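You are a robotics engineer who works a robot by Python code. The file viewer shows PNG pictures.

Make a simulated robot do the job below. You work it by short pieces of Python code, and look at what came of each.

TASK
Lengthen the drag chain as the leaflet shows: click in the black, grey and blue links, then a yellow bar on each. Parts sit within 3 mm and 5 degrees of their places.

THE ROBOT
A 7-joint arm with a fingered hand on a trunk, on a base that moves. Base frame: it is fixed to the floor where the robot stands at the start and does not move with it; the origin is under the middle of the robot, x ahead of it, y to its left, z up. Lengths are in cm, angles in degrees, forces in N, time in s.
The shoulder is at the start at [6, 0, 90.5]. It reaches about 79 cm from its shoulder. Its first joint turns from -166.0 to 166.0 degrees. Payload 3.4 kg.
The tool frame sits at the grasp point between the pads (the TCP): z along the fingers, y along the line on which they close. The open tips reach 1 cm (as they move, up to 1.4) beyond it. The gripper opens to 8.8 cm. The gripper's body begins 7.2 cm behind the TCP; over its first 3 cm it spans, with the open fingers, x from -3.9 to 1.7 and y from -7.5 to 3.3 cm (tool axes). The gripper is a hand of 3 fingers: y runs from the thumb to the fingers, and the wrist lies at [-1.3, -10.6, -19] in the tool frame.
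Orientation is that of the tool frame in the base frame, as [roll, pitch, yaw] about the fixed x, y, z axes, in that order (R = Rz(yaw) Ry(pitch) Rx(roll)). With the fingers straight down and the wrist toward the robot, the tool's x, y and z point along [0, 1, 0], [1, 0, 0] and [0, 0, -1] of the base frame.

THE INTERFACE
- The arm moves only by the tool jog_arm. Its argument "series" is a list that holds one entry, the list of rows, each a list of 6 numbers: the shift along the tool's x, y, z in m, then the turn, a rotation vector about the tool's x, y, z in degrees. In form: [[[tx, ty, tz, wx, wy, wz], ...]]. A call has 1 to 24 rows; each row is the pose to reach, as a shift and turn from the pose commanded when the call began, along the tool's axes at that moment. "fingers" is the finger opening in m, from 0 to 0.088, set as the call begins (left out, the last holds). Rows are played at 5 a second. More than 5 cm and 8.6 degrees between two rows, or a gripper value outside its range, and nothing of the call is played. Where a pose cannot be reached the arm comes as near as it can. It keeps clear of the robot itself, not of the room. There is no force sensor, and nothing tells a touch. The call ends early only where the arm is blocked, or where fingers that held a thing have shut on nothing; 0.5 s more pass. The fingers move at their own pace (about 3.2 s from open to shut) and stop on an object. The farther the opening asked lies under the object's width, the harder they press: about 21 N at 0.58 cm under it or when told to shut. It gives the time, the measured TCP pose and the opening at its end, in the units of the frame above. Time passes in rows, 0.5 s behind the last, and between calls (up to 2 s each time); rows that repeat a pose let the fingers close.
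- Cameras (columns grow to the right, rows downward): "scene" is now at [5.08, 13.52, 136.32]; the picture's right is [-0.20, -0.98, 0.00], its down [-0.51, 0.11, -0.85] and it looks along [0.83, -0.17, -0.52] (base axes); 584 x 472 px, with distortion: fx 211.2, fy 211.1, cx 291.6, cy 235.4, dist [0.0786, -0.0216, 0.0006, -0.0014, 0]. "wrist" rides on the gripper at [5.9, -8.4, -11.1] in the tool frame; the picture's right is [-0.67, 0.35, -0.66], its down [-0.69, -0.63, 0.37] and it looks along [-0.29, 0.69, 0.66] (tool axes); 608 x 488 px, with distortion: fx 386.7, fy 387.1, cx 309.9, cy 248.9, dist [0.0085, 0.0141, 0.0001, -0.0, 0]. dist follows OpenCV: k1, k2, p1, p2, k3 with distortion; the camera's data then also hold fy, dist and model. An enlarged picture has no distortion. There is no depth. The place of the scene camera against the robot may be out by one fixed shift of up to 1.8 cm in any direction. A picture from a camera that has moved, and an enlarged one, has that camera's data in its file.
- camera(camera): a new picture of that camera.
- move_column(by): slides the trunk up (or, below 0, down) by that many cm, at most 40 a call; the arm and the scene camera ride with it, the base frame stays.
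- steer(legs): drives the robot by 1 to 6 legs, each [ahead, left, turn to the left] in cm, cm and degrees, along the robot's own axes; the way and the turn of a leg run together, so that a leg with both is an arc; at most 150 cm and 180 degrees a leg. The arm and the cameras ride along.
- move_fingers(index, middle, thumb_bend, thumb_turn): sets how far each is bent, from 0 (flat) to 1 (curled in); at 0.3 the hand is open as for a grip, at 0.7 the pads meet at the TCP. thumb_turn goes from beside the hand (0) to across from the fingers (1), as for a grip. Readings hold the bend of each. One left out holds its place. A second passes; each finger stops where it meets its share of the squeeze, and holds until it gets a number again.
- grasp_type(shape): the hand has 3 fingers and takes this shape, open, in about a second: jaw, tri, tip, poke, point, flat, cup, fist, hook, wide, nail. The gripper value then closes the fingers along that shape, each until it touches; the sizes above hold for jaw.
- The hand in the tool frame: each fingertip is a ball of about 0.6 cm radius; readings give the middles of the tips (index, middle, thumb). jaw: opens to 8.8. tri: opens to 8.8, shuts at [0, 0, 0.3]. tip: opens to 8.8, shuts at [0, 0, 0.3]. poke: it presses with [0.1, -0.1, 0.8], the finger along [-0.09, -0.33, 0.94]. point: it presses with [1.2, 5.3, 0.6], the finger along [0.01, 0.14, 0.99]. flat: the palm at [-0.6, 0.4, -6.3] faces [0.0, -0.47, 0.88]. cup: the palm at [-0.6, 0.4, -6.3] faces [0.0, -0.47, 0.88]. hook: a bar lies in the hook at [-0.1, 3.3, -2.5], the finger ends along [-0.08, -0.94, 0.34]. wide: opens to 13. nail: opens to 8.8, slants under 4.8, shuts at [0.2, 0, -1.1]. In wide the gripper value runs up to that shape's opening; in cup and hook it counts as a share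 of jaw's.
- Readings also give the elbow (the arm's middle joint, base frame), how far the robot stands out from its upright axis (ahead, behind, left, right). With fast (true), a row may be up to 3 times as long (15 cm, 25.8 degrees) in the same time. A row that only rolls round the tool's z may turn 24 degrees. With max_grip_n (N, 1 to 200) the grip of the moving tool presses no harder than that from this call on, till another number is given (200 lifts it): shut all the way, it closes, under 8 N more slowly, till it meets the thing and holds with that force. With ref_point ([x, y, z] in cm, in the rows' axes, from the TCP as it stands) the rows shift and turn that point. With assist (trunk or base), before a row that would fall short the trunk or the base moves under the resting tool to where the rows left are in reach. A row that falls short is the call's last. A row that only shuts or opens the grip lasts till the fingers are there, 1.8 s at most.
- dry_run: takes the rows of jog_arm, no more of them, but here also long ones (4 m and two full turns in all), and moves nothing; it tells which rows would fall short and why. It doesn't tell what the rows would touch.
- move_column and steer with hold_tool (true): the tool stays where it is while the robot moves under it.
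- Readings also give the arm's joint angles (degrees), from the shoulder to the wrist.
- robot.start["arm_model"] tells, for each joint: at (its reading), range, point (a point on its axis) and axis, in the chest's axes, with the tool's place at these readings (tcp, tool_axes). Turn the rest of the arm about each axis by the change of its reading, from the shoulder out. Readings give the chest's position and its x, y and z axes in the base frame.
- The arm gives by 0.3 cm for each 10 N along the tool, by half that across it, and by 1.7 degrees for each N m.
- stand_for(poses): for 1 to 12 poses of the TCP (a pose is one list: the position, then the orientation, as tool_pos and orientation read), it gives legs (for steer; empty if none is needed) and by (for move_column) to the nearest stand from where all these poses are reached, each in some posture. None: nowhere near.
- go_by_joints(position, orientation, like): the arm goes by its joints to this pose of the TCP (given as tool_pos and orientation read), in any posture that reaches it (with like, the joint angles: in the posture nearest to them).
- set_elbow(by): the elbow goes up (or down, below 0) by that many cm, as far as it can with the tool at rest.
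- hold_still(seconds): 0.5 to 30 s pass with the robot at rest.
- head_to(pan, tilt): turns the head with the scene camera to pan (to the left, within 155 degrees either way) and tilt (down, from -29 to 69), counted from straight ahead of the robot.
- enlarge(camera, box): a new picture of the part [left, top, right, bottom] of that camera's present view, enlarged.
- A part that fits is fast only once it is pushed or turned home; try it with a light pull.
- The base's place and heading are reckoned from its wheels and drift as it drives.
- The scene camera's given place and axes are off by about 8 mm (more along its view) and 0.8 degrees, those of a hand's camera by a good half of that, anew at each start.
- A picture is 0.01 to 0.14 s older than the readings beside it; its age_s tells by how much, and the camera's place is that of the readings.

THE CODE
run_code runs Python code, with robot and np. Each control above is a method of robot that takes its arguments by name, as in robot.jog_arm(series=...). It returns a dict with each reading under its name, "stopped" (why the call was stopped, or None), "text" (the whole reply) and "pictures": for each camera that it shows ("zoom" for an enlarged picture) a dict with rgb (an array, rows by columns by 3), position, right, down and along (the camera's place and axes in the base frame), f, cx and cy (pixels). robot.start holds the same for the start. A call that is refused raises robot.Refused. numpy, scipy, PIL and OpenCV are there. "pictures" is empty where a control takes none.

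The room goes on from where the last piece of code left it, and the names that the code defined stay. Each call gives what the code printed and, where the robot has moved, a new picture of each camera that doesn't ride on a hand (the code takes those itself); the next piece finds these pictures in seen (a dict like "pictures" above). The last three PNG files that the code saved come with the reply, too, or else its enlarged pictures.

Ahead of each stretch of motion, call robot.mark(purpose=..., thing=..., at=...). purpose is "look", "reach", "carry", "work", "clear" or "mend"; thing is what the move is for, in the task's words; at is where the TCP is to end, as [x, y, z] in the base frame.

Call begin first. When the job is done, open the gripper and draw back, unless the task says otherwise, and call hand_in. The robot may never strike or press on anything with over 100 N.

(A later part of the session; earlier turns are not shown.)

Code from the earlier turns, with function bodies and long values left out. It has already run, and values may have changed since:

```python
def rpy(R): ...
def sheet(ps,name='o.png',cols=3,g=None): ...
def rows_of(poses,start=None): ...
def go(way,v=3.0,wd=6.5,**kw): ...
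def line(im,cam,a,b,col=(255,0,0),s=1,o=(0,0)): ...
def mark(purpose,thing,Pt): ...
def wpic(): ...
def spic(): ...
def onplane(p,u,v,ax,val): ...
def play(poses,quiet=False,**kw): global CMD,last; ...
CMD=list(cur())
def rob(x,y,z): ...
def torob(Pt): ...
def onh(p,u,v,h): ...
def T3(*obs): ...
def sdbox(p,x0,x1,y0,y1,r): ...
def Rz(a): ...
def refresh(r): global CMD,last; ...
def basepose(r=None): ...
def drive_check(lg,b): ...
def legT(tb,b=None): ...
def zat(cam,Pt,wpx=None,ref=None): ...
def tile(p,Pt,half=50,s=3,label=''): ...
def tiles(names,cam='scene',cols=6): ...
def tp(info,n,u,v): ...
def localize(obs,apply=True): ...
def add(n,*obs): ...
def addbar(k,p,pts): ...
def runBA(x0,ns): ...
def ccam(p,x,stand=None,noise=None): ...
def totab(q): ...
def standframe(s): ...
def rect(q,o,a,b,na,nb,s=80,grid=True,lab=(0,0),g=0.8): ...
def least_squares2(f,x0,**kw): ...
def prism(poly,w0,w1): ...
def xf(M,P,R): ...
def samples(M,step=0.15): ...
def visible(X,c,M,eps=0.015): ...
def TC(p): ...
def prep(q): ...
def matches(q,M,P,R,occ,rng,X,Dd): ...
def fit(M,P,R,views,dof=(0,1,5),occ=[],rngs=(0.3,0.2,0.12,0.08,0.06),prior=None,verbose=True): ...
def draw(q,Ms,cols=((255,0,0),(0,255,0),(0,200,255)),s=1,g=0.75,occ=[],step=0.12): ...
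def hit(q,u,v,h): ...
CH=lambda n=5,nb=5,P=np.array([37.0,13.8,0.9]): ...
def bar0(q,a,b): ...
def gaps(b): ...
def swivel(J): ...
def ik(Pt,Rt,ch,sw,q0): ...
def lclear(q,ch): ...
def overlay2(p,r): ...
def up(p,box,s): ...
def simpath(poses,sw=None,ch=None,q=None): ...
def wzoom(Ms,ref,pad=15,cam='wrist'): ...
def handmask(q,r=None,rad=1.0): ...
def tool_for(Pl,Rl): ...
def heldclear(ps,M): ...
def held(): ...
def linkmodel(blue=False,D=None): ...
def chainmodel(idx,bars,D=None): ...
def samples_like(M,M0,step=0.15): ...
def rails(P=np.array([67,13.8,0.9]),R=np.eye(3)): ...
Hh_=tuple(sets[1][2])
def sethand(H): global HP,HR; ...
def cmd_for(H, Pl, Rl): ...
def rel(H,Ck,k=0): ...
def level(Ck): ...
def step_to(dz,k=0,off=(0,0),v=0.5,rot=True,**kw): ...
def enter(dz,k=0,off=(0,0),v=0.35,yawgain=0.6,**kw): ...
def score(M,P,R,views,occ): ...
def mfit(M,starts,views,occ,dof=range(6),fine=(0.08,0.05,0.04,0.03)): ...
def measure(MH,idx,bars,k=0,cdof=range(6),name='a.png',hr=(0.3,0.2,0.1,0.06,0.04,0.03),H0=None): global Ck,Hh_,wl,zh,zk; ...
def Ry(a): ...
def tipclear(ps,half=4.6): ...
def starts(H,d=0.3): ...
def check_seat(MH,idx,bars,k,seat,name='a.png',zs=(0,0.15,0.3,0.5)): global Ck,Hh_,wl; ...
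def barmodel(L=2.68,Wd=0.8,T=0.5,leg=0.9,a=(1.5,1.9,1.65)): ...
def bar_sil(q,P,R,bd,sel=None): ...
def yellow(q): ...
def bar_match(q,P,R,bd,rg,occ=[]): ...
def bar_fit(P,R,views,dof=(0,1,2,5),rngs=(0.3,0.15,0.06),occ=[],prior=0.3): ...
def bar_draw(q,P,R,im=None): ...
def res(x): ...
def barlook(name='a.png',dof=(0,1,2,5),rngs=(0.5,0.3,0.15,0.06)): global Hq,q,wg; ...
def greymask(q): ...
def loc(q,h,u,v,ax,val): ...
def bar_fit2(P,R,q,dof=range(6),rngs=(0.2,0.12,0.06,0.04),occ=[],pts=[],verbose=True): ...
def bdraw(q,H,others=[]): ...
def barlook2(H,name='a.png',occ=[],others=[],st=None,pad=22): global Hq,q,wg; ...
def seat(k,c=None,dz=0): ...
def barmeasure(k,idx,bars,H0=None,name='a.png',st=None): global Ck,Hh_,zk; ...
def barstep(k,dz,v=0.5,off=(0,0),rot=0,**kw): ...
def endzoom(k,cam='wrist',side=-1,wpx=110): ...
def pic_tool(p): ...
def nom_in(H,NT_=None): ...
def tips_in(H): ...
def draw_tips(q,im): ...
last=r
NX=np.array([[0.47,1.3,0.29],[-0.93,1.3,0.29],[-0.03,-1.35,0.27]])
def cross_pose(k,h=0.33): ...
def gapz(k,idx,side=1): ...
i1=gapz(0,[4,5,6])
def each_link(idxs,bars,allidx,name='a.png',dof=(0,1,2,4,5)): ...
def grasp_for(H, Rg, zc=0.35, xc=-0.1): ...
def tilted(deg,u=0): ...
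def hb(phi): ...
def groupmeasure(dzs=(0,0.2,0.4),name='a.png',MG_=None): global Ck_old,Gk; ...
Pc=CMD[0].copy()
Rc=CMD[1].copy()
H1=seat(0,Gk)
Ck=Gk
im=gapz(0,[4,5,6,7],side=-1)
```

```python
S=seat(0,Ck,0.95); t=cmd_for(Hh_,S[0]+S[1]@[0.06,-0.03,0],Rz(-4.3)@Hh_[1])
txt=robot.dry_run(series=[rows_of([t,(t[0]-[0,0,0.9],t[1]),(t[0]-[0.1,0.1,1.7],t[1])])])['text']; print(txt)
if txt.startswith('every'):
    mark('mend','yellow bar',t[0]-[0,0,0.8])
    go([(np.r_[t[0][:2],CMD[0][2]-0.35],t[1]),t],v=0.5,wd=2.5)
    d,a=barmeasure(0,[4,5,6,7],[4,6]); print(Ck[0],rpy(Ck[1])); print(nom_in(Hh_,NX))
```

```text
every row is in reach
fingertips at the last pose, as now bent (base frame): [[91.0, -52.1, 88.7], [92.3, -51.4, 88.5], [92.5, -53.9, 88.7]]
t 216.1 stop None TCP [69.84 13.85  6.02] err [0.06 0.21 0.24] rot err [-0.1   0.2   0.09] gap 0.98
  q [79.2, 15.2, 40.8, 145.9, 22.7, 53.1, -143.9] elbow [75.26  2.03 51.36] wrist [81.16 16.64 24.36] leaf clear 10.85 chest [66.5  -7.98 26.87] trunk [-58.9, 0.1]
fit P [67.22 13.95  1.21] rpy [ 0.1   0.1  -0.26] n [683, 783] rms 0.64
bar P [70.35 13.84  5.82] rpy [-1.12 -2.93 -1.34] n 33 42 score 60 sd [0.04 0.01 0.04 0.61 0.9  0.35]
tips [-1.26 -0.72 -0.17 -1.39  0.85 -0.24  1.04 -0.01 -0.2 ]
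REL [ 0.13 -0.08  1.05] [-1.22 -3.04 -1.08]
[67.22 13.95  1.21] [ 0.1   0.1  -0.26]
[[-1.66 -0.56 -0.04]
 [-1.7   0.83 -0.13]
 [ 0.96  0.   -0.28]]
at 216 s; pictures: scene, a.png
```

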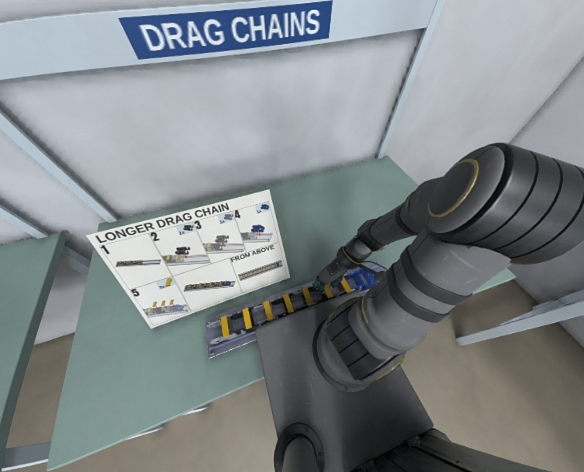

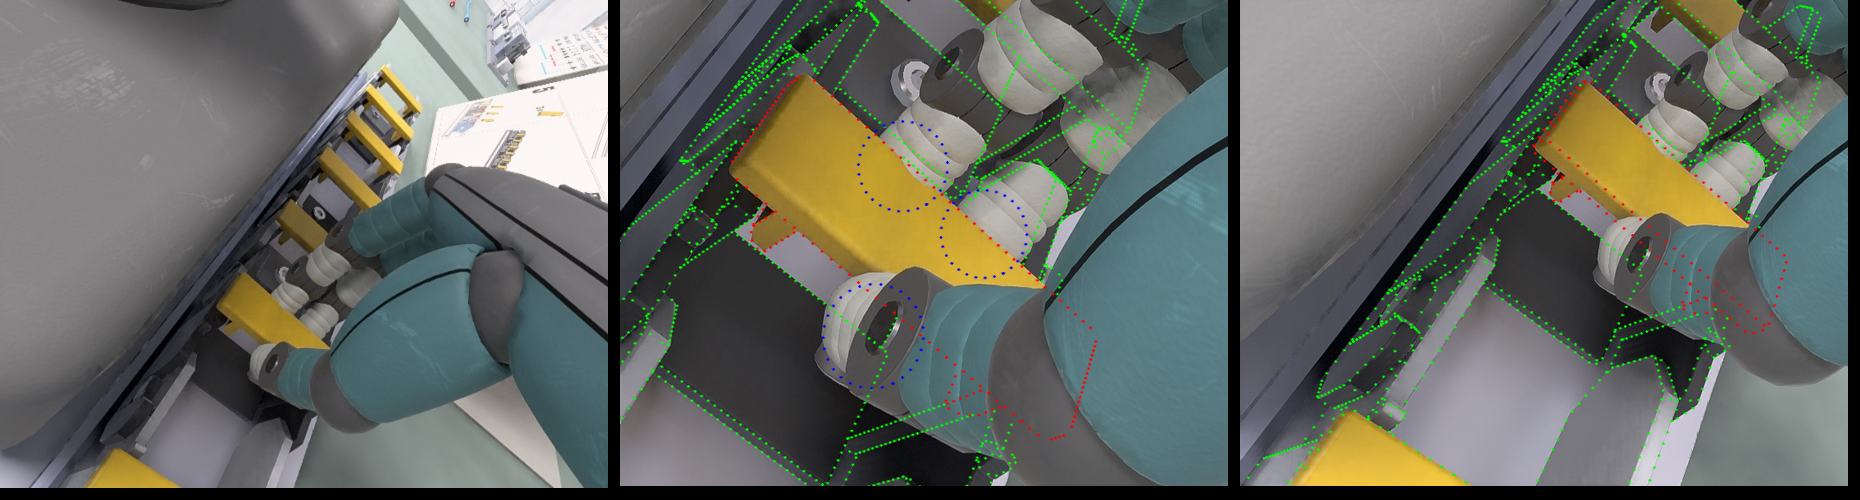

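```python
S=seat(0,Ck,0.22); t=cmd_for(Hh_,S[0]+S[1]@[0.08,-0.03,0],Rz(1.0)@Hh_[1]); print(t[0]-CMD[0])
go([(np.r_[t[0][:2],CMD[0][2]-0.25],t[1]),t],v=0.45)
d,a=barmeasure(0,[4,5,6,7],[4,6]); print(Ck[0],rpy(Ck[1])); print(nom_in(Hh_,NX))
im=gapz(0,[4,5,6,7],side=-1); sheet([im],'c.png')
```

```text
[-0.05  0.05 -0.83]
t 217.3 stop None TCP [69.81 13.8   5.16] err [0.07 0.12 0.21] rot err [-0.2   0.2  -0.11] gap 0.98
  q [78.0, 18.0, 40.0, 145.3, 20.8, 51.2, -143.4] elbow [76.38  2.47 50.86] wrist [81.1  16.95 23.57] leaf clear 10.45 chest [66.51 -7.95 26.87] trunk [-58.9, 0.1]
fit P [67.08 13.96  1.3 ] rpy [ 0.    0.13 -0.19] n [586, 709] rms 0.62
bar P [70.22 13.95  4.93] rpy [ -3.88 -11.16  -2.87] n 25 41 score 49 sd [0.11 0.03 0.1  1.17 4.41 0.87]
tips [-1.2  -0.81  0.15 -1.35  0.64  0.25  1.02 -0.17 -0.15]
REL [0.14 0.01 0.06] [ -3.87 -11.29  -2.68]
[67.08 13.96  1.3 ] [ 0.    0.13 -0.19]
[[-1.59 -0.68  0.34]
 [-1.7   0.71  0.34]
 [ 0.95  0.04 -0.24]]
bar offset (y,z only) [ 0.   -0.01  0.41] score 25
at 217 s; pictures: scene, a.png, c.png
```

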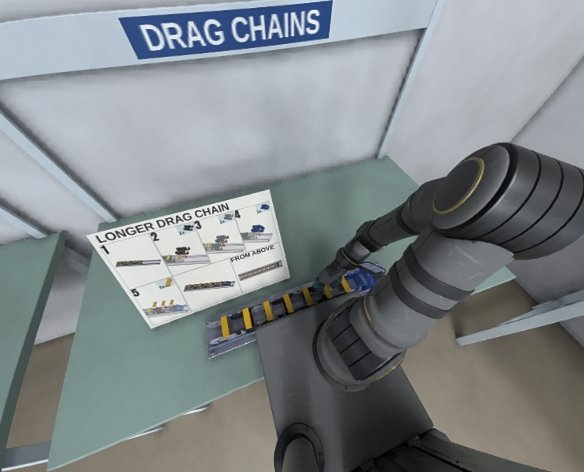

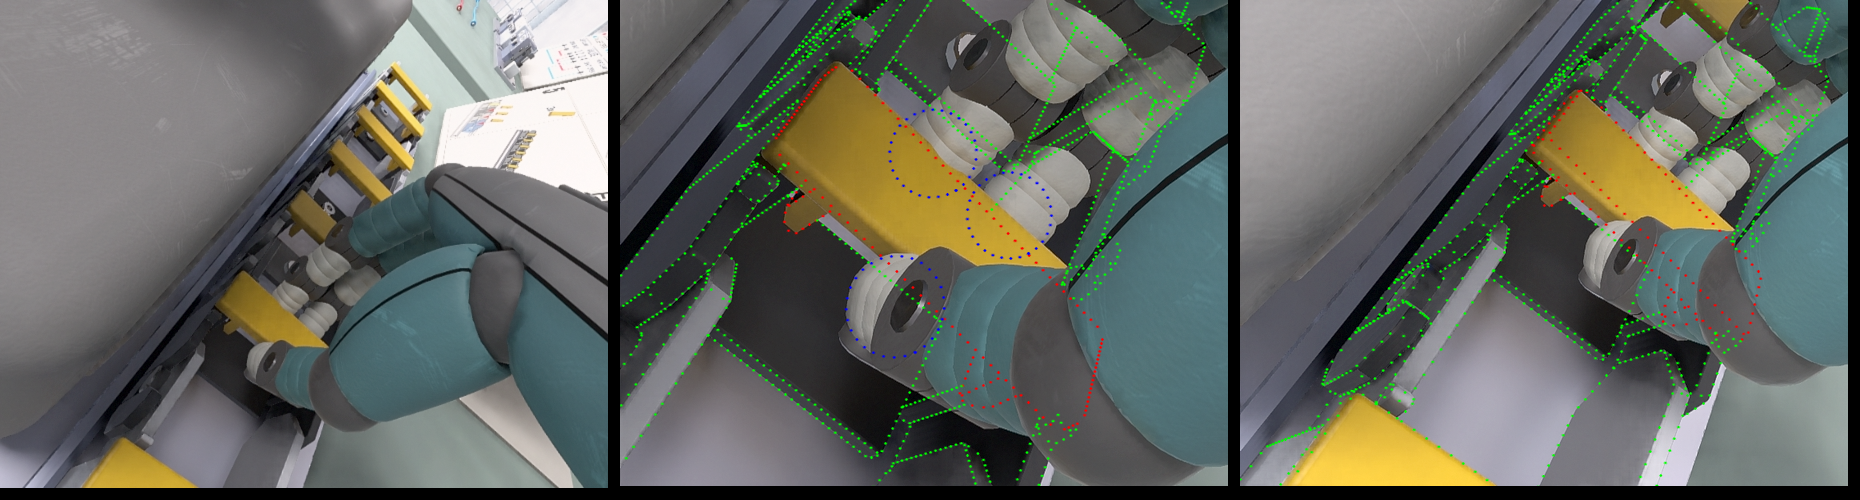

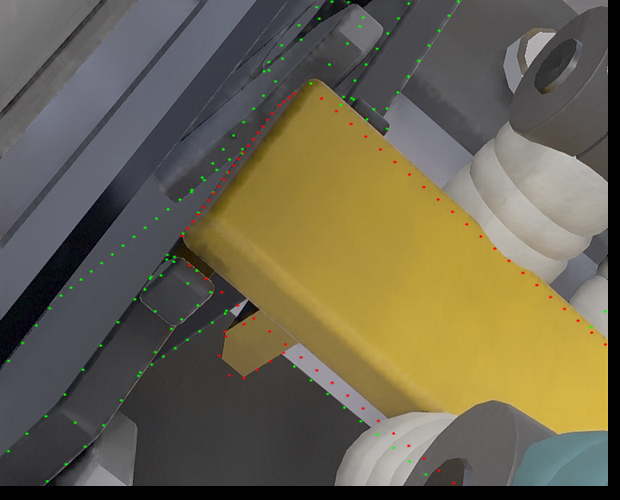

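```python
P_0,R_0=CMD[0].copy(),CMD[1].copy()
play([(P_0,R_0),(P_0,R_0),(P_0+[0.03,0,0.1],Rz(0.5)@R_0),(P_0+[0.08,0,0.35],Rz(1.8)@R_0),(P_0+[0.12,0,0.55],Rz(2.5)@R_0)],fingers=0.026)
groupmeasure(dzs=(-0.2,0,0.2),name='b.png',MG_=chainmodel([5,6,7],[6]))
d,a=barmeasure(0,[4,5,6,7],[4,6],H0=seat(0,Gk,0.2)); print(Ck[0],rpy(Ck[1])); print(nom_in(seat(0,Ck,0.19),NX))
im=gapz(0,[4,5,6,7],side=-1); sheet([im],'c.png')
```

```text
t 219.8 stop None TCP [69.99 13.79  5.62] err [0.14 0.11 0.12] rot err [-0.11  0.19 -0.01] gap 2.5
  q [77.7, 17.0, 40.5, 144.7, 19.8, 53.0, -144.1] elbow [75.91  2.42 51.05] wrist [81.09 17.34 24.08] leaf clear 10.86 chest [66.5  -7.98 26.87] trunk [-58.9, 0.1]
group [67.11 13.98  1.23] [-0.2   0.05  0.01] [906, 906, 906, 906, 905, 906]
old [67.13 13.97  1.19] [-0.75  0.02 -0.21] [1779, 1779, 1782, 1776, 1144]
REL pin [-0.02 -0.01  0.05] grip [-0.02  0.02  0.04] tail [-0.02  0.07  0.04] rpy [0.55 0.03 0.21]
fit P [67.1 14.   1.2] rpy [-0.18  0.06 -0.13] n [649, 793] rms 0.66
bar P [70.03 14.05  4.81] rpy [ 0.94  1.59 -1.17] n 46 37 score 55 sd [0.04 0.01 0.05 0.75 0.73 0.61]
tips [-1.86 -0.88  0.41 -2.04  0.52  0.44  1.97  0.    0.41]
REL [-0.07  0.04  0.04] [ 1.12  1.53 -1.04]
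[67.1 14.   1.2] [-0.18  0.06 -0.13]
[[-1.35 -0.72  0.38]
 [-1.45  0.67  0.28]
 [ 1.26 -0.04  0.28]]
bar offset (y,z only) [ 0.   -0.01  0.13] score 46
at 220 s; pictures: scene, b.png, a.png, c.png
```

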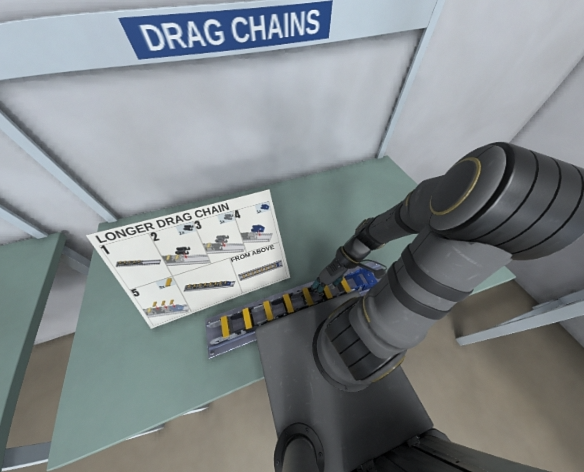

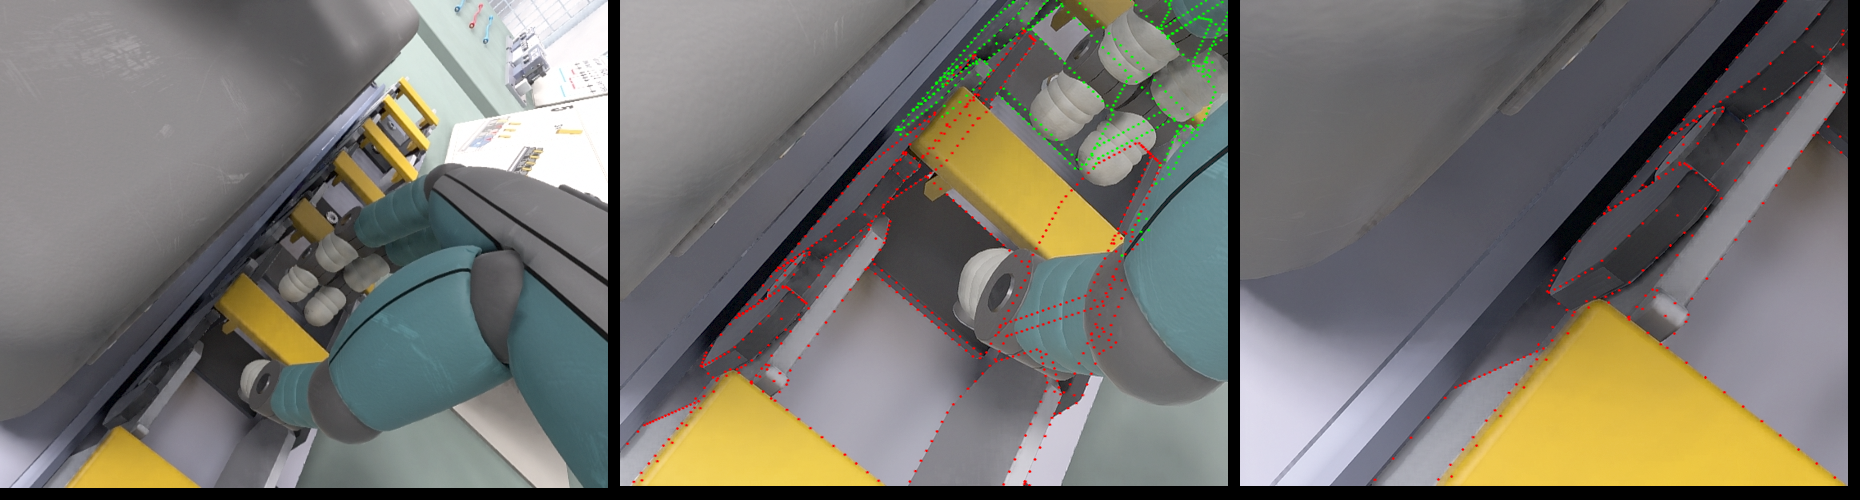

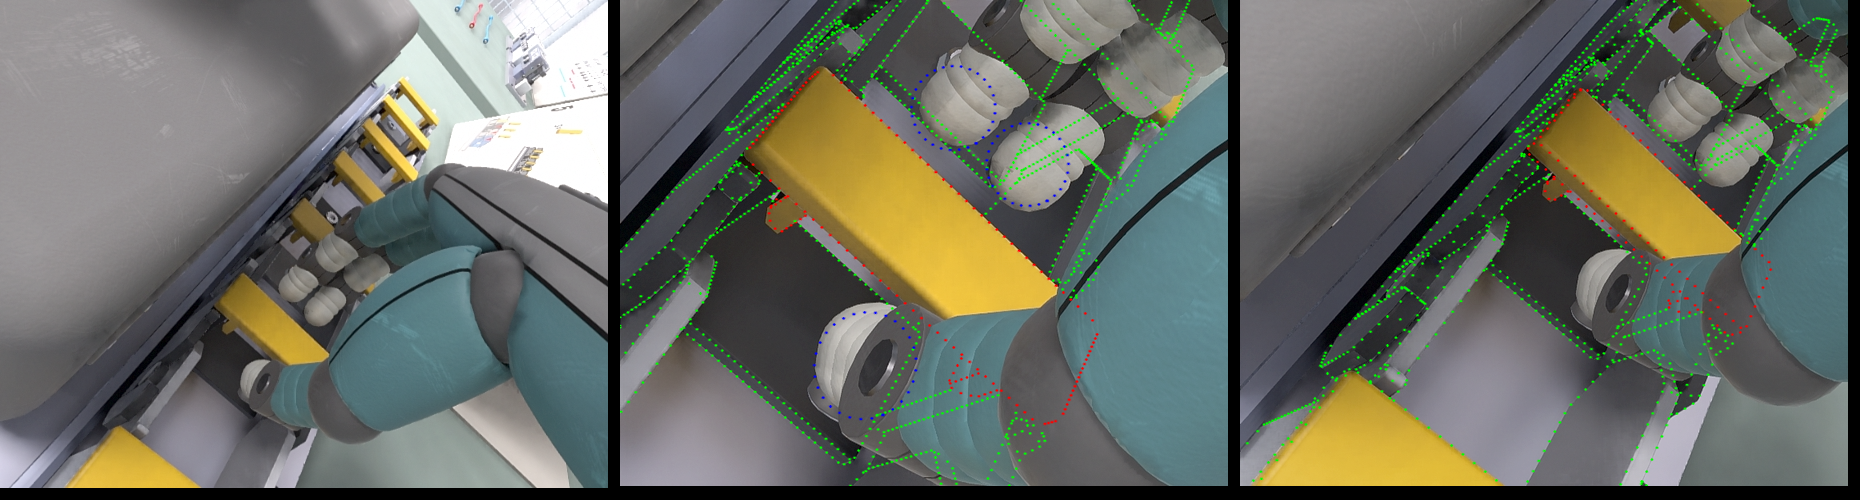

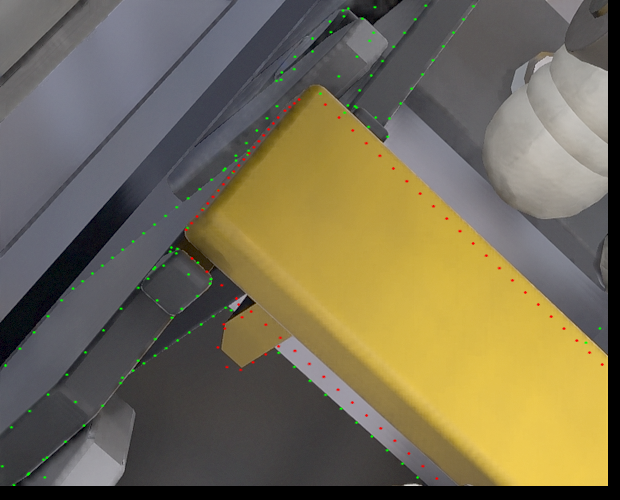

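```python
T=(CMD[0]+[-0.05,0.03,0.1],CMD[1])
mark('mend','yellow bar',T[0]-[0,0,0.2])
play([T]*4,fingers=0.0,max_grip_n=16)
groupmeasure(dzs=(0,),name='b.png',MG_=chainmodel([5,6,7],[6])); wg=wpic(); Ck=Gk
print(nom_in(seat(0,Gk,0.0),NX)); print(tips_in(seat(0,Gk,0.0))); i0=gapz(0,[4,5,6,7],side=-1)
Pc=CMD[0].copy(); Rc=CMD[1].copy()
assert 0.85<last['finger_gap']<1.25
play([(Pc+[0,0,-z],Rc) for z in (0.25,0.55,0.8,1.0,1.0)])
groupmeasure(dzs=(0,),name='b.png',MG_=chainmodel([5,6,7],[6])); wg=wpic(); Ck=Gk
print(nom_in(seat(0,Gk,0.0),NX)); print(tips_in(seat(0,Gk,0.0))); i1=gapz(0,[4,5,6,7],side=-1); sheet([i0,i1],'c.png')
```

```text
t 221.1 stop None TCP [69.82 13.89  5.86] err [0.01 0.18 0.26] rot err [-0.11  0.09 -0.01] gap 0.79
  q [77.8, 16.3, 40.8, 145.0, 20.4, 53.5, -144.1] elbow [75.62  2.32 51.2 ] wrist [80.96 17.28 24.28] leaf clear 10.95 chest [66.5  -8.   26.89] trunk [-58.9, 0.1]
group [67.18 13.96  1.22] [-0.12 -0.06 -0.11] [983, 983]
old [67.22 13.95  1.2 ] [-0.59 -0.06 -0.32] [1873, 1873, 1873, 1870, 1193]
REL pin [-0.04 -0.    0.02] grip [-0.04  0.03  0.02] tail [-0.04  0.07  0.02] rpy [ 0.48 -0.    0.22]
[[-1.49 -0.7   0.79]
 [-1.58  0.69  0.68]
 [ 1.12 -0.04  0.67]]
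[[-0.76 -0.67  0.77]
 [-1.17  0.7   0.69]
 [ 0.68 -0.11  0.85]]
bar offset (y,z only) [ 0.    0.08 -0.1 ] score 33
Traceback (most recent call last):
  File "code166", line 7, in <module>
    assert 0.85<last['finger_gap']<1.25
           ^^^^^^^^^^^^^^^^^^^^^^^^^^^^
AssertionError
at 221 s; pictures: scene, b.png
```

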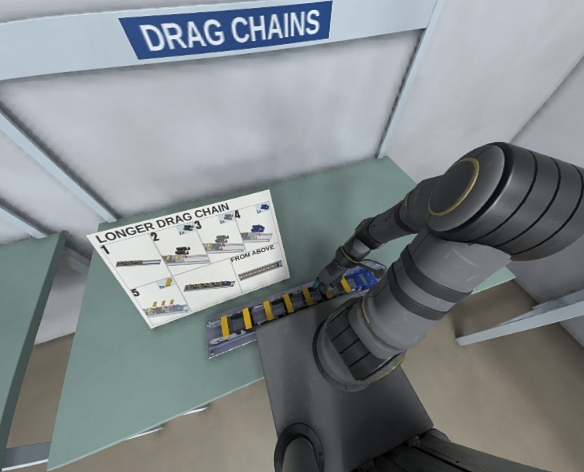

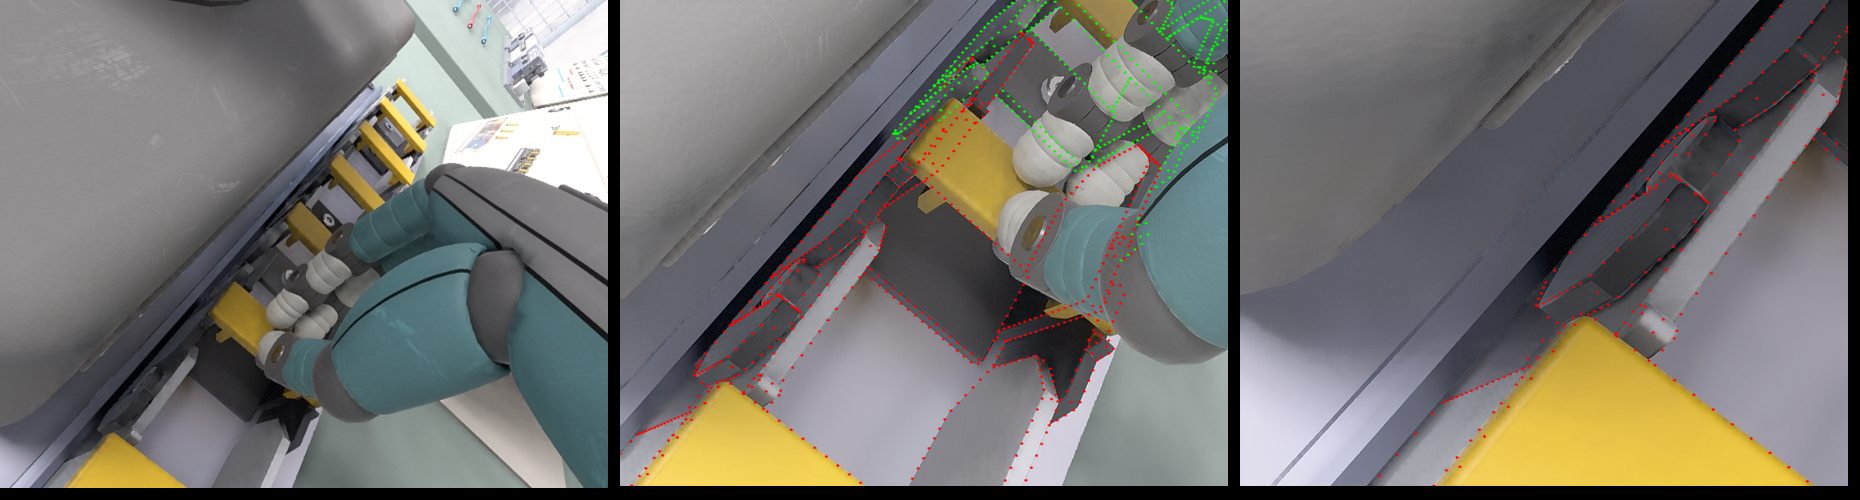

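```python
play([(Pc+[0,0,-z],Rc) for z in (0.25,0.55,0.75,0.75)])
groupmeasure(dzs=(0,),name='b.png',MG_=chainmodel([5,6,7],[6])); wg=wpic(); Ck=Gk
print(nom_in(seat(0,Gk,0.0),NX)); print(tips_in(seat(0,Gk,0.0))); i1=gapz(0,[4,5,6,7],side=-1); sheet([i0,i1],'c.png')
```

```text
t 222.0 stop None TCP [69.79 13.92  5.85] err [-0.01  0.2   1.  ] rot err [-0.11  0.19 -0.21] gap 0.65
  q [77.6, 16.6, 40.8, 144.8, 20.4, 53.3, -143.8] elbow [75.79  2.2  51.17] wrist [81.   17.24 24.27] leaf clear 10.96 chest [66.56 -8.16 26.9 ] trunk [-58.9, 0.1]
group [67.13 13.93  1.26] [-0.19 -0.01 -0.02] [972, 972]
old [67.16 13.92  1.25] [-0.62 -0.02 -0.22] [1947, 1947, 1946, 1924, 1456]
REL pin [-0.03 -0.    0.01] grip [-0.03  0.03  0.01] tail [-0.03  0.07  0.01] rpy [0.43 0.   0.2 ]
[[-1.52 -0.69  0.8 ]
 [-1.61  0.71  0.69]
 [ 1.09 -0.03  0.68]]
[[-0.74 -0.73  0.81]
 [-1.15  0.74  0.69]
 [ 0.73 -0.07  0.77]]
bar offset (y,z only) [ 0.    0.07 -0.07] score 34
at 222 s; pictures: scene, b.png, c.png
```

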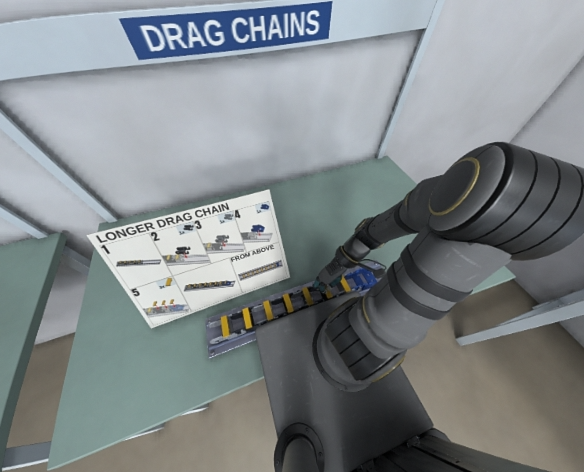

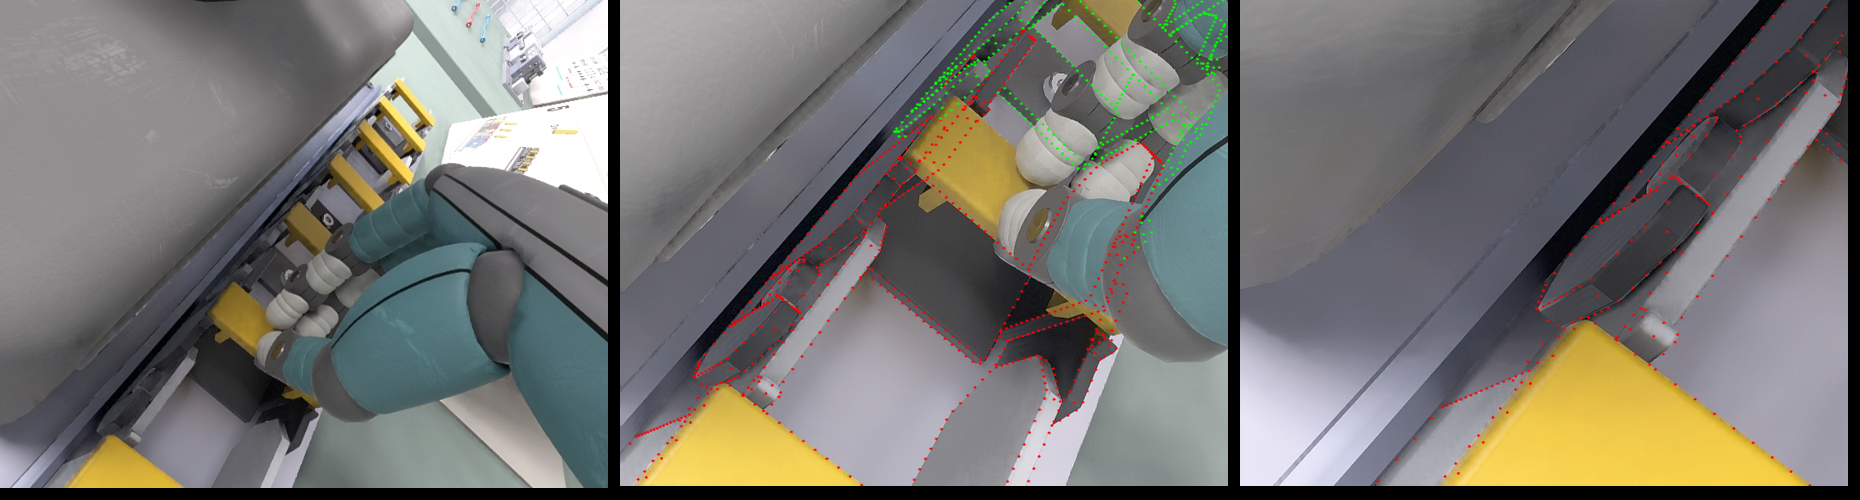

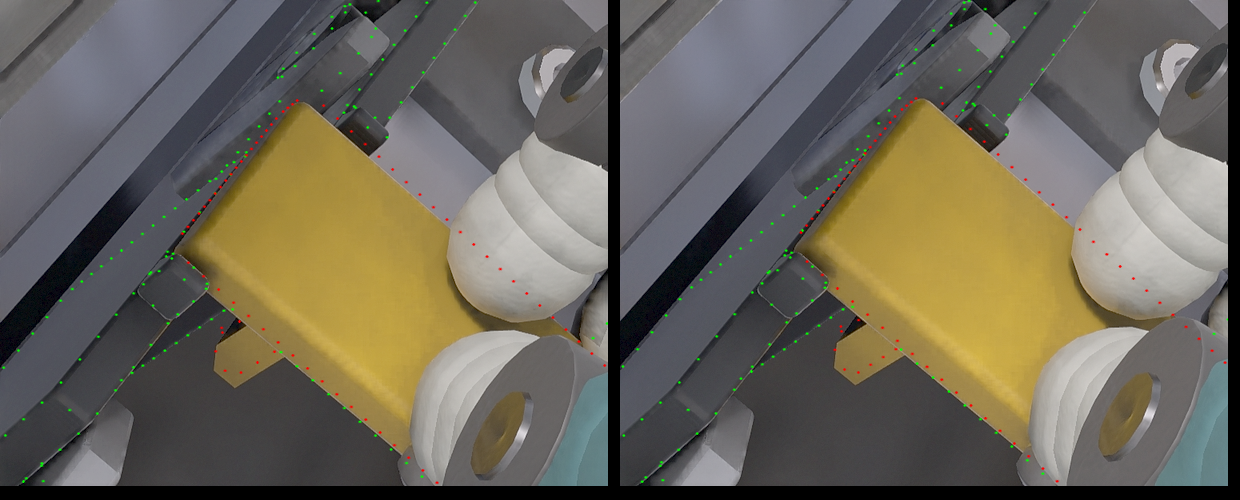

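```python
play([(Pc+[0,0,z],Rc) for z in (-0.4,-0.1,0.0)],quiet=True)
play([(Pc+[0,0,z],Rc) for z in (0.02,0.0,-0.15,-0.33)],fingers=0.022)
groupmeasure(dzs=(0,),name='b.png',MG_=chainmodel([5,6,7],[6])); wg=wpic(); Ck=Gk
print(nom_in(seat(0,Gk,0.0),NX)); print(tips_in(seat(0,Gk,0.0))); i2=gapz(0,[4,5,6,7],side=-1); sheet([i1,i2],'c.png')
```

```text
t 224.6 stop None TCP [70.07 13.73  5.42] err [0.27 0.02 0.15] rot err [-0.01  0.1  -0.01] gap 2.23
  q [77.4, 17.7, 40.2, 144.6, 19.5, 52.6, -143.8] elbow [76.32  2.5  50.87] wrist [81.2  17.35 23.8 ] leaf clear 10.80 chest [66.62 -8.   26.82] trunk [-58.9, 0.1]
group [67.08 13.93  1.25] [-0.19  0.01 -0.03] [897, 896]
old [67.09 13.92  1.2 ] [-0.75 -0.   -0.27] [1803, 1803, 1802, 1793, 1144]
REL pin [-0.02 -0.01  0.05] grip [-0.02  0.02  0.05] tail [-0.02  0.07  0.04] rpy [0.56 0.01 0.24]
[[-1.38 -0.66  0.36]
 [-1.48  0.74  0.25]
 [ 1.23  0.01  0.25]]
[[-1.73 -0.69  0.35]
 [-1.87  0.67  0.29]
 [ 1.63  0.06  0.22]]
bar offset (y,z only) [ 0.    0.07 -0.1 ] score 36
at 225 s; pictures: scene, b.png, c.png
```

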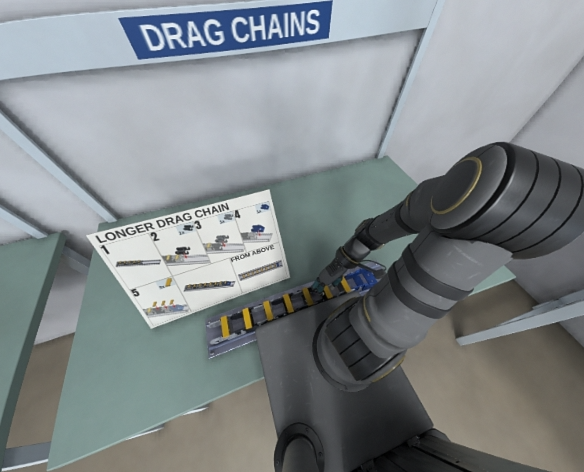

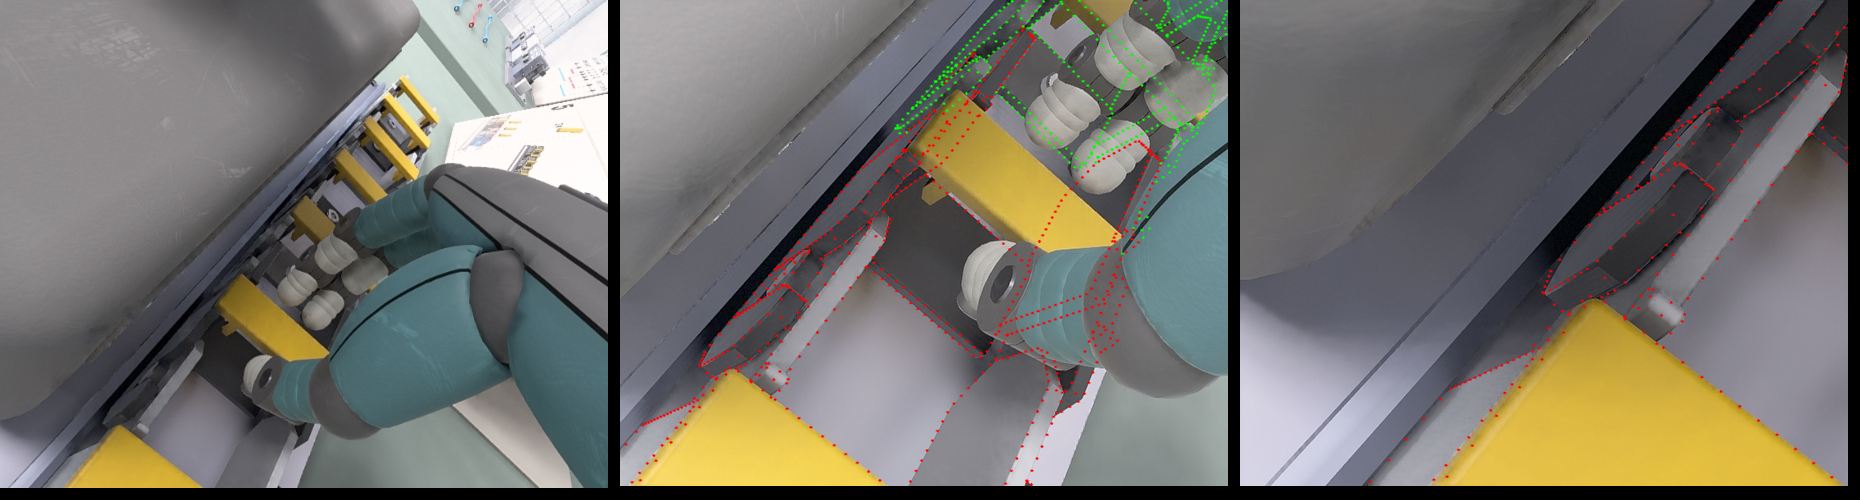

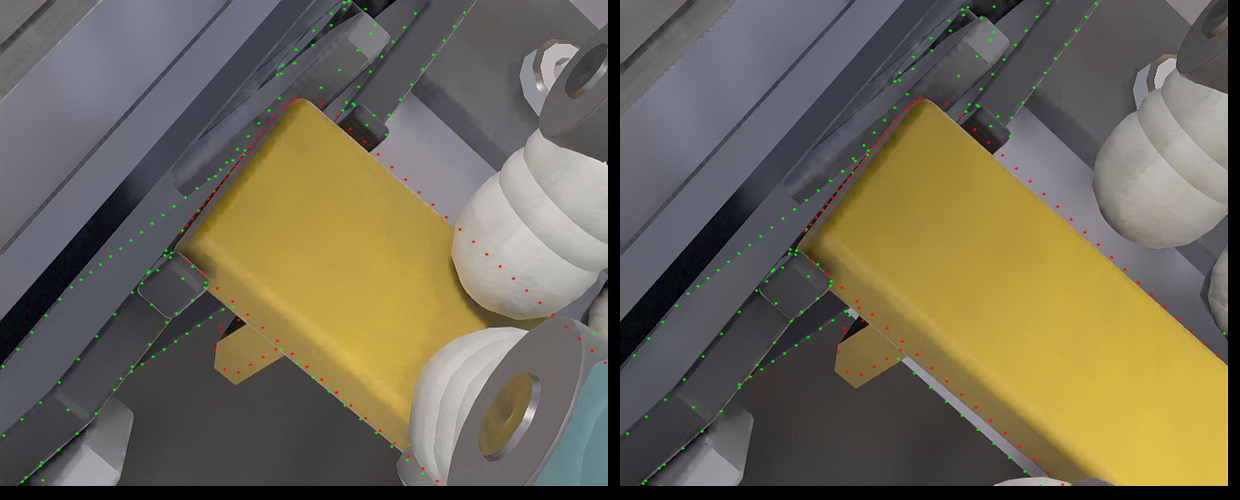

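```python
mark('work','yellow bar',CMD[0]+[0,0,0.25])
Pw=CMD[0]+[0,0,-0.08]
play([(Pw,Rc)]*3,fingers=0.0,max_grip_n=1.5)
groupmeasure(dzs=(0,),name='b.png',MG_=chainmodel([5,6,7],[6])); wg=wpic(); Ck=Gk
print(nom_in(seat(0,Gk,0.0),NX)); print(tips_in(seat(0,Gk,0.0))); i3=gapz(0,[4,5,6,7],side=-1); sheet([i2,i3],'c.png')
```

```text
t 225.7 stop None TCP [69.94 13.7   5.3 ] err [ 0.13 -0.02  0.11] rot err [-0.01  0.1  -0.01] gap 1.55
  q [77.3, 17.9, 40.1, 144.7, 19.5, 52.3, -143.8] elbow [76.38  2.53 50.83] wrist [81.15 17.31 23.71] leaf clear 10.75 chest [66.61 -8.   26.82] trunk [-58.9, 0.1]
group [67.06 13.95  1.17] [-0.2  -0.02 -0.07] [906, 906]
old [67.06 13.95  1.1 ] [-0.77  0.01 -0.29] [1793, 1793, 1793, 1794, 1125]
REL pin [ 0.   -0.02  0.06] grip [0.   0.02 0.07] tail [0.   0.06 0.08] rpy [ 0.57 -0.04  0.22]
[[-1.4  -0.65  0.27]
 [-1.49  0.74  0.16]
 [ 1.21  0.01  0.16]]
[[-1.31 -0.62  0.25]
 [-1.42  0.71  0.15]
 [ 1.24 -0.11  0.21]]
bar offset (y,z only) [ 0.    0.07 -0.1 ] score 36
at 226 s; pictures: scene, b.png, c.png
```

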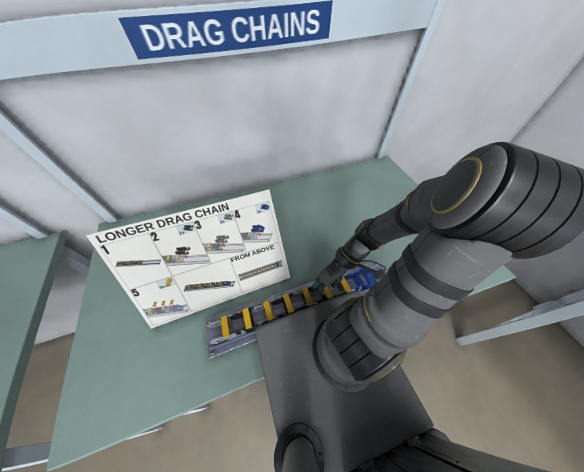

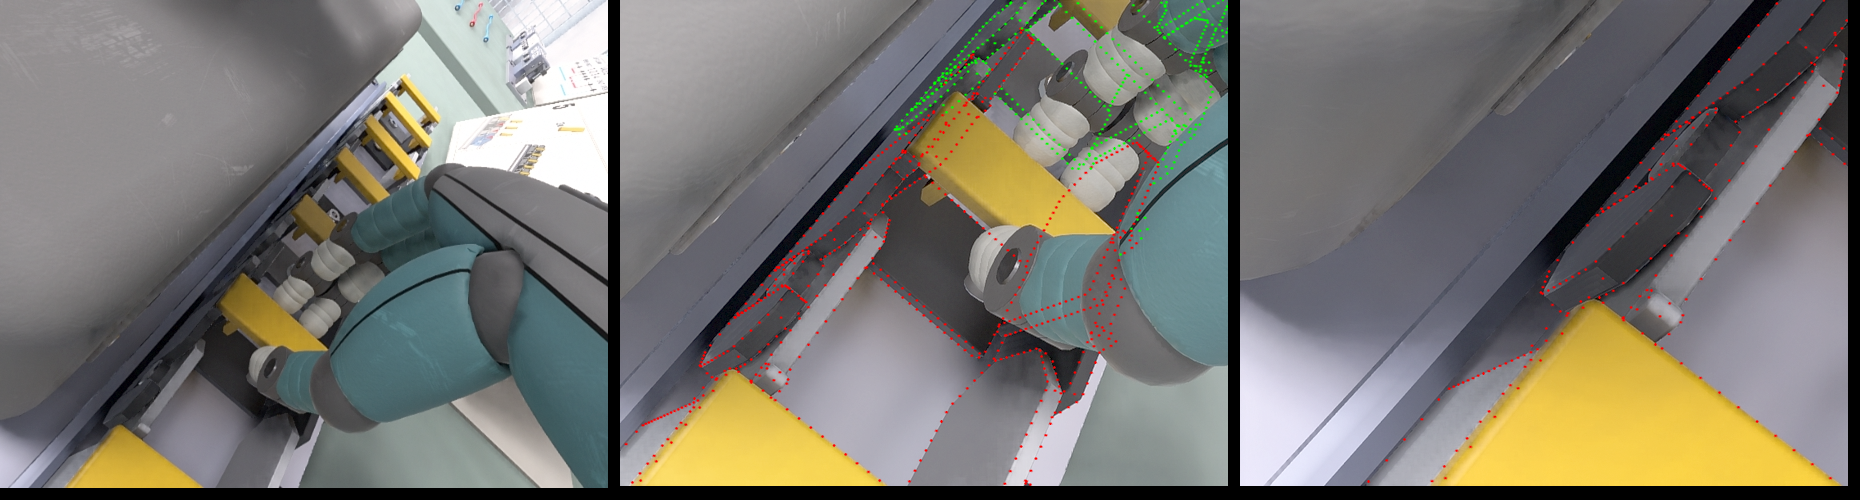

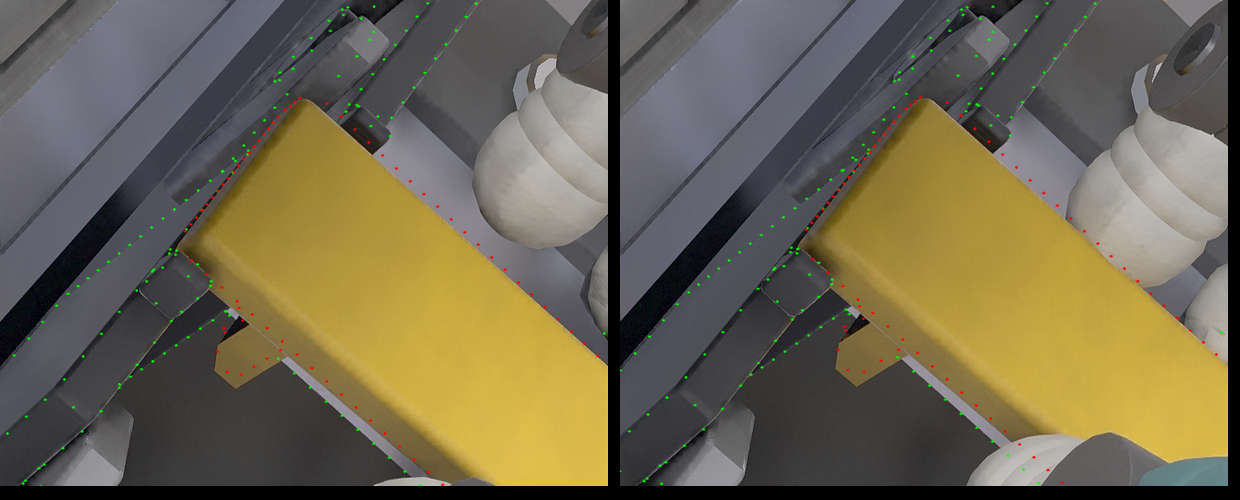

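```python
play([(Pw+[0,0,z],Rc) for z in (0.08,0.2,0.3,0.35)])
groupmeasure(dzs=(0,0.25),name='b.png',MG_=chainmodel([5,6,7],[6])); wg=wpic(); Ck=Gk
print(nom_in(seat(0,Gk,0.0),NX)); print(tips_in(seat(0,Gk,0.0))); i4=gapz(0,[4,5,6,7],side=-1); sheet([i3,i4],'c.png')
```

```text
t 226.9 stop None TCP [69.99 13.85  5.73] err [0.19 0.13 0.19] rot err [-0.11  0.19  0.09] gap 1.51
  q [77.5, 16.9, 40.5, 144.8, 20.1, 53.0, -144.0] elbow [75.99  2.41 51.02] wrist [81.12 17.33 24.04] leaf clear 10.86 chest [66.63 -8.01 26.82] trunk [-58.9, 0.1]
group [67.17 13.93  1.25] [-0.12 -0.05 -0.02] [949, 949, 949, 949]
old [67.17 13.92  1.19] [-0.7  -0.01 -0.25] [1866, 1867, 1867, 1860, 1171]
REL pin [-0.   -0.01  0.06] grip [-0.    0.02  0.07] tail [-0.    0.07  0.07] rpy [ 0.59 -0.04  0.23]
[[-1.45 -0.64  0.59]
 [-1.54  0.76  0.48]
 [ 1.16  0.03  0.48]]
[[-1.37 -0.6   0.58]
 [-1.47  0.72  0.47]
 [ 1.19 -0.1   0.53]]
bar offset (y,z only) [ 0.    0.07 -0.09] score 35
at 227 s; pictures: scene, b.png, c.png
```

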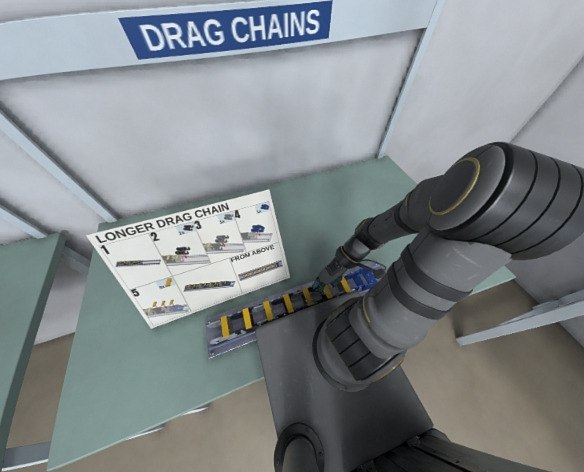

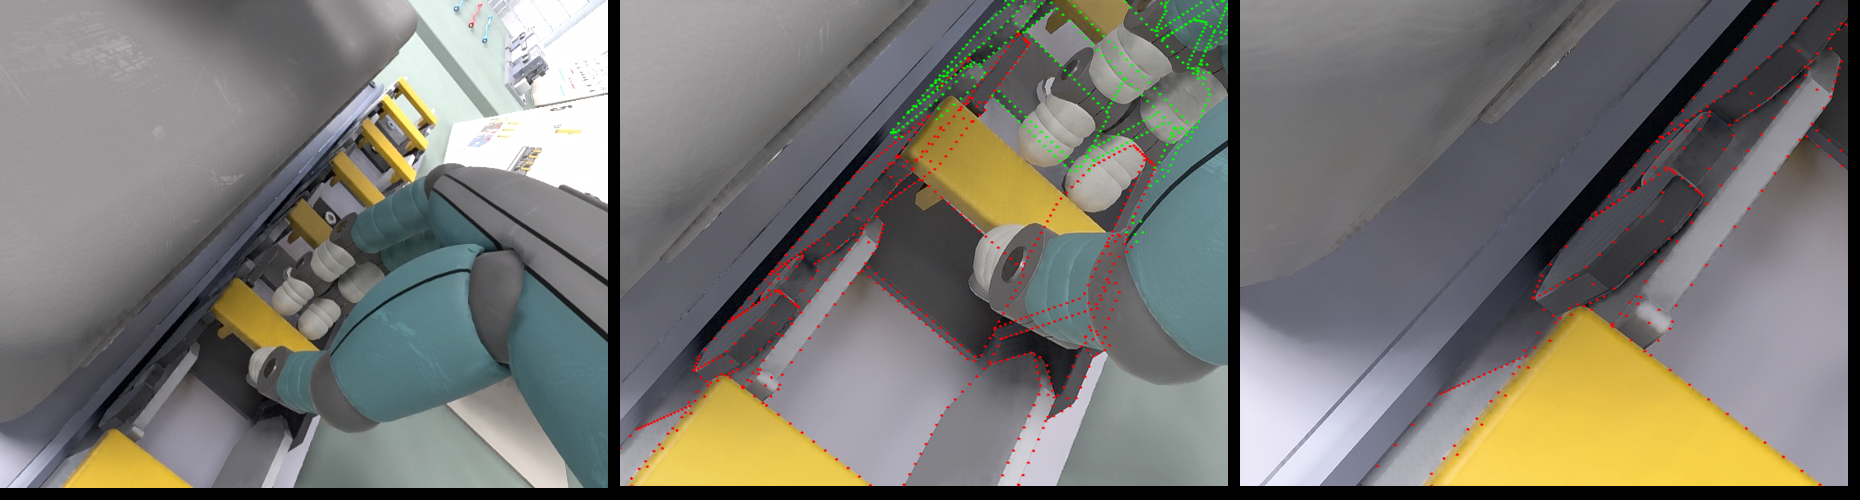

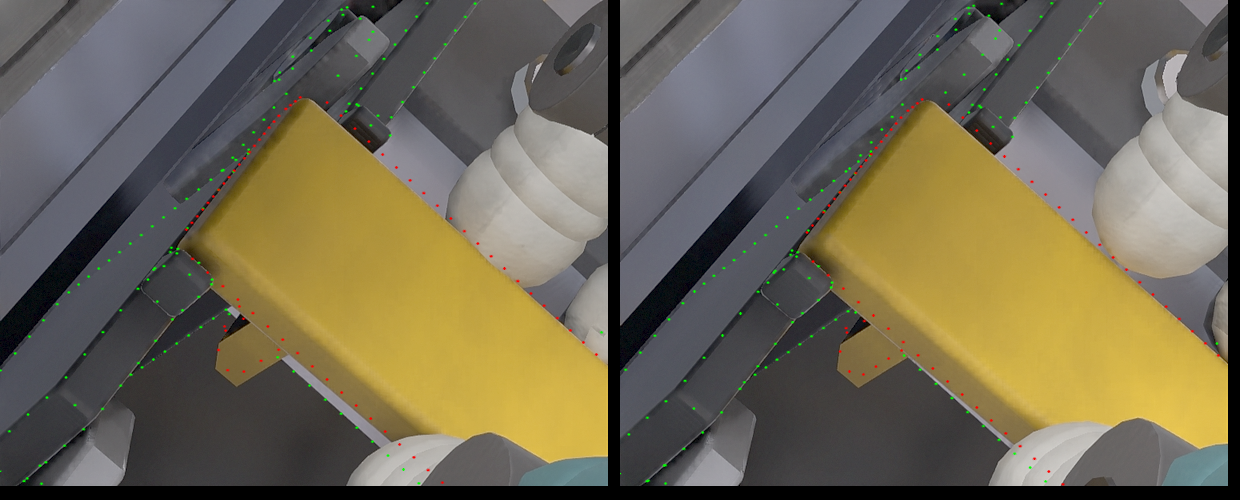

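```python
play([(Pw+[0,0,z],Rc) for z in (0.15,0.0)],quiet=True)
play([(Pw,Rc)]*3,fingers=0.0,max_grip_n=4)
groupmeasure(dzs=(0,),name='b.png',MG_=chainmodel([5,6,7],[6])); wg=wpic(); Ck=Gk
print(nom_in(seat(0,Gk,0.0),NX)); print(tips_in(seat(0,Gk,0.0))); i3=gapz(0,[4,5,6,7],side=-1)
play([(Pw+[0,0,z],Rc) for z in (0.08,0.16,0.22)])
groupmeasure(dzs=(0,0.2),name='b.png',MG_=chainmodel([5,6,7],[6])); wg=wpic(); Ck=Gk
print(nom_in(seat(0,Gk,0.0),NX)); print(tips_in(seat(0,Gk,0.0))); i4=gapz(0,[4,5,6,7],side=-1); sheet([i3,i4],'c.png')
```

```text
t 228.4 stop None TCP [69.98 13.72  5.26] err [0.17 0.01 0.07] rot err [-0.11  0.09 -0.01] gap 1.48
  q [77.2, 18.0, 40.0, 144.6, 19.4, 52.2, -143.8] elbow [76.42  2.55 50.82] wrist [81.17 17.34 23.69] leaf clear 10.73 chest [66.61 -8.01 26.82] trunk [-58.9, 0.1]
group [67.16 13.97  1.21] [-0.21  0.04 -0.12] [908, 908]
old [67.15 13.96  1.15] [-0.77  0.07 -0.33] [1797, 1797, 1797, 1798, 1112]
REL pin [ 0.   -0.02  0.06] grip [0.   0.02 0.06] tail [0.   0.06 0.07] rpy [ 0.57 -0.03  0.21]
[[-1.39 -0.66  0.25]
 [-1.48  0.73  0.14]
 [ 1.22  0.01  0.13]]
[[-1.31 -0.62  0.23]
 [-1.41  0.7   0.13]
 [ 1.25 -0.12  0.18]]
bar offset (y,z only) [ 0.    0.07 -0.1 ] score 33
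t 229.3 stop None TCP [69.88 13.78  5.54] err [0.08 0.06 0.13] rot err [-0.1  -0.01  0.1 ] gap 1.39
  q [77.3, 17.3, 40.3, 144.8, 19.9, 52.7, -143.9] elbow [76.15  2.48 50.94] wrist [81.1  17.33 23.89] leaf clear 10.80 chest [66.63 -8.01 26.82] trunk [-58.9, 0.1]
group [67.15 13.94  1.2 ] [-0.18 -0.03 -0.06] [961, 958, 959, 957]
old [67.17 13.93  1.15] [-0.72 -0.02 -0.29] [1808, 1808, 1807, 1809, 1127]
REL pin [-0.02 -0.01  0.05] grip [-0.02  0.02  0.05] tail [-0.02  0.07  0.06] rpy [ 0.54 -0.01  0.22]
[[-1.42 -0.64  0.41]
 [-1.51  0.75  0.31]
 [ 1.2   0.02  0.3 ]]
[[-1.33 -0.61  0.4 ]
 [-1.44  0.71  0.3 ]
 [ 1.23 -0.1   0.35]]
bar offset (y,z only) [ 0.    0.07 -0.09] score 35
at 229 s; pictures: scene, b.png, c.png
```

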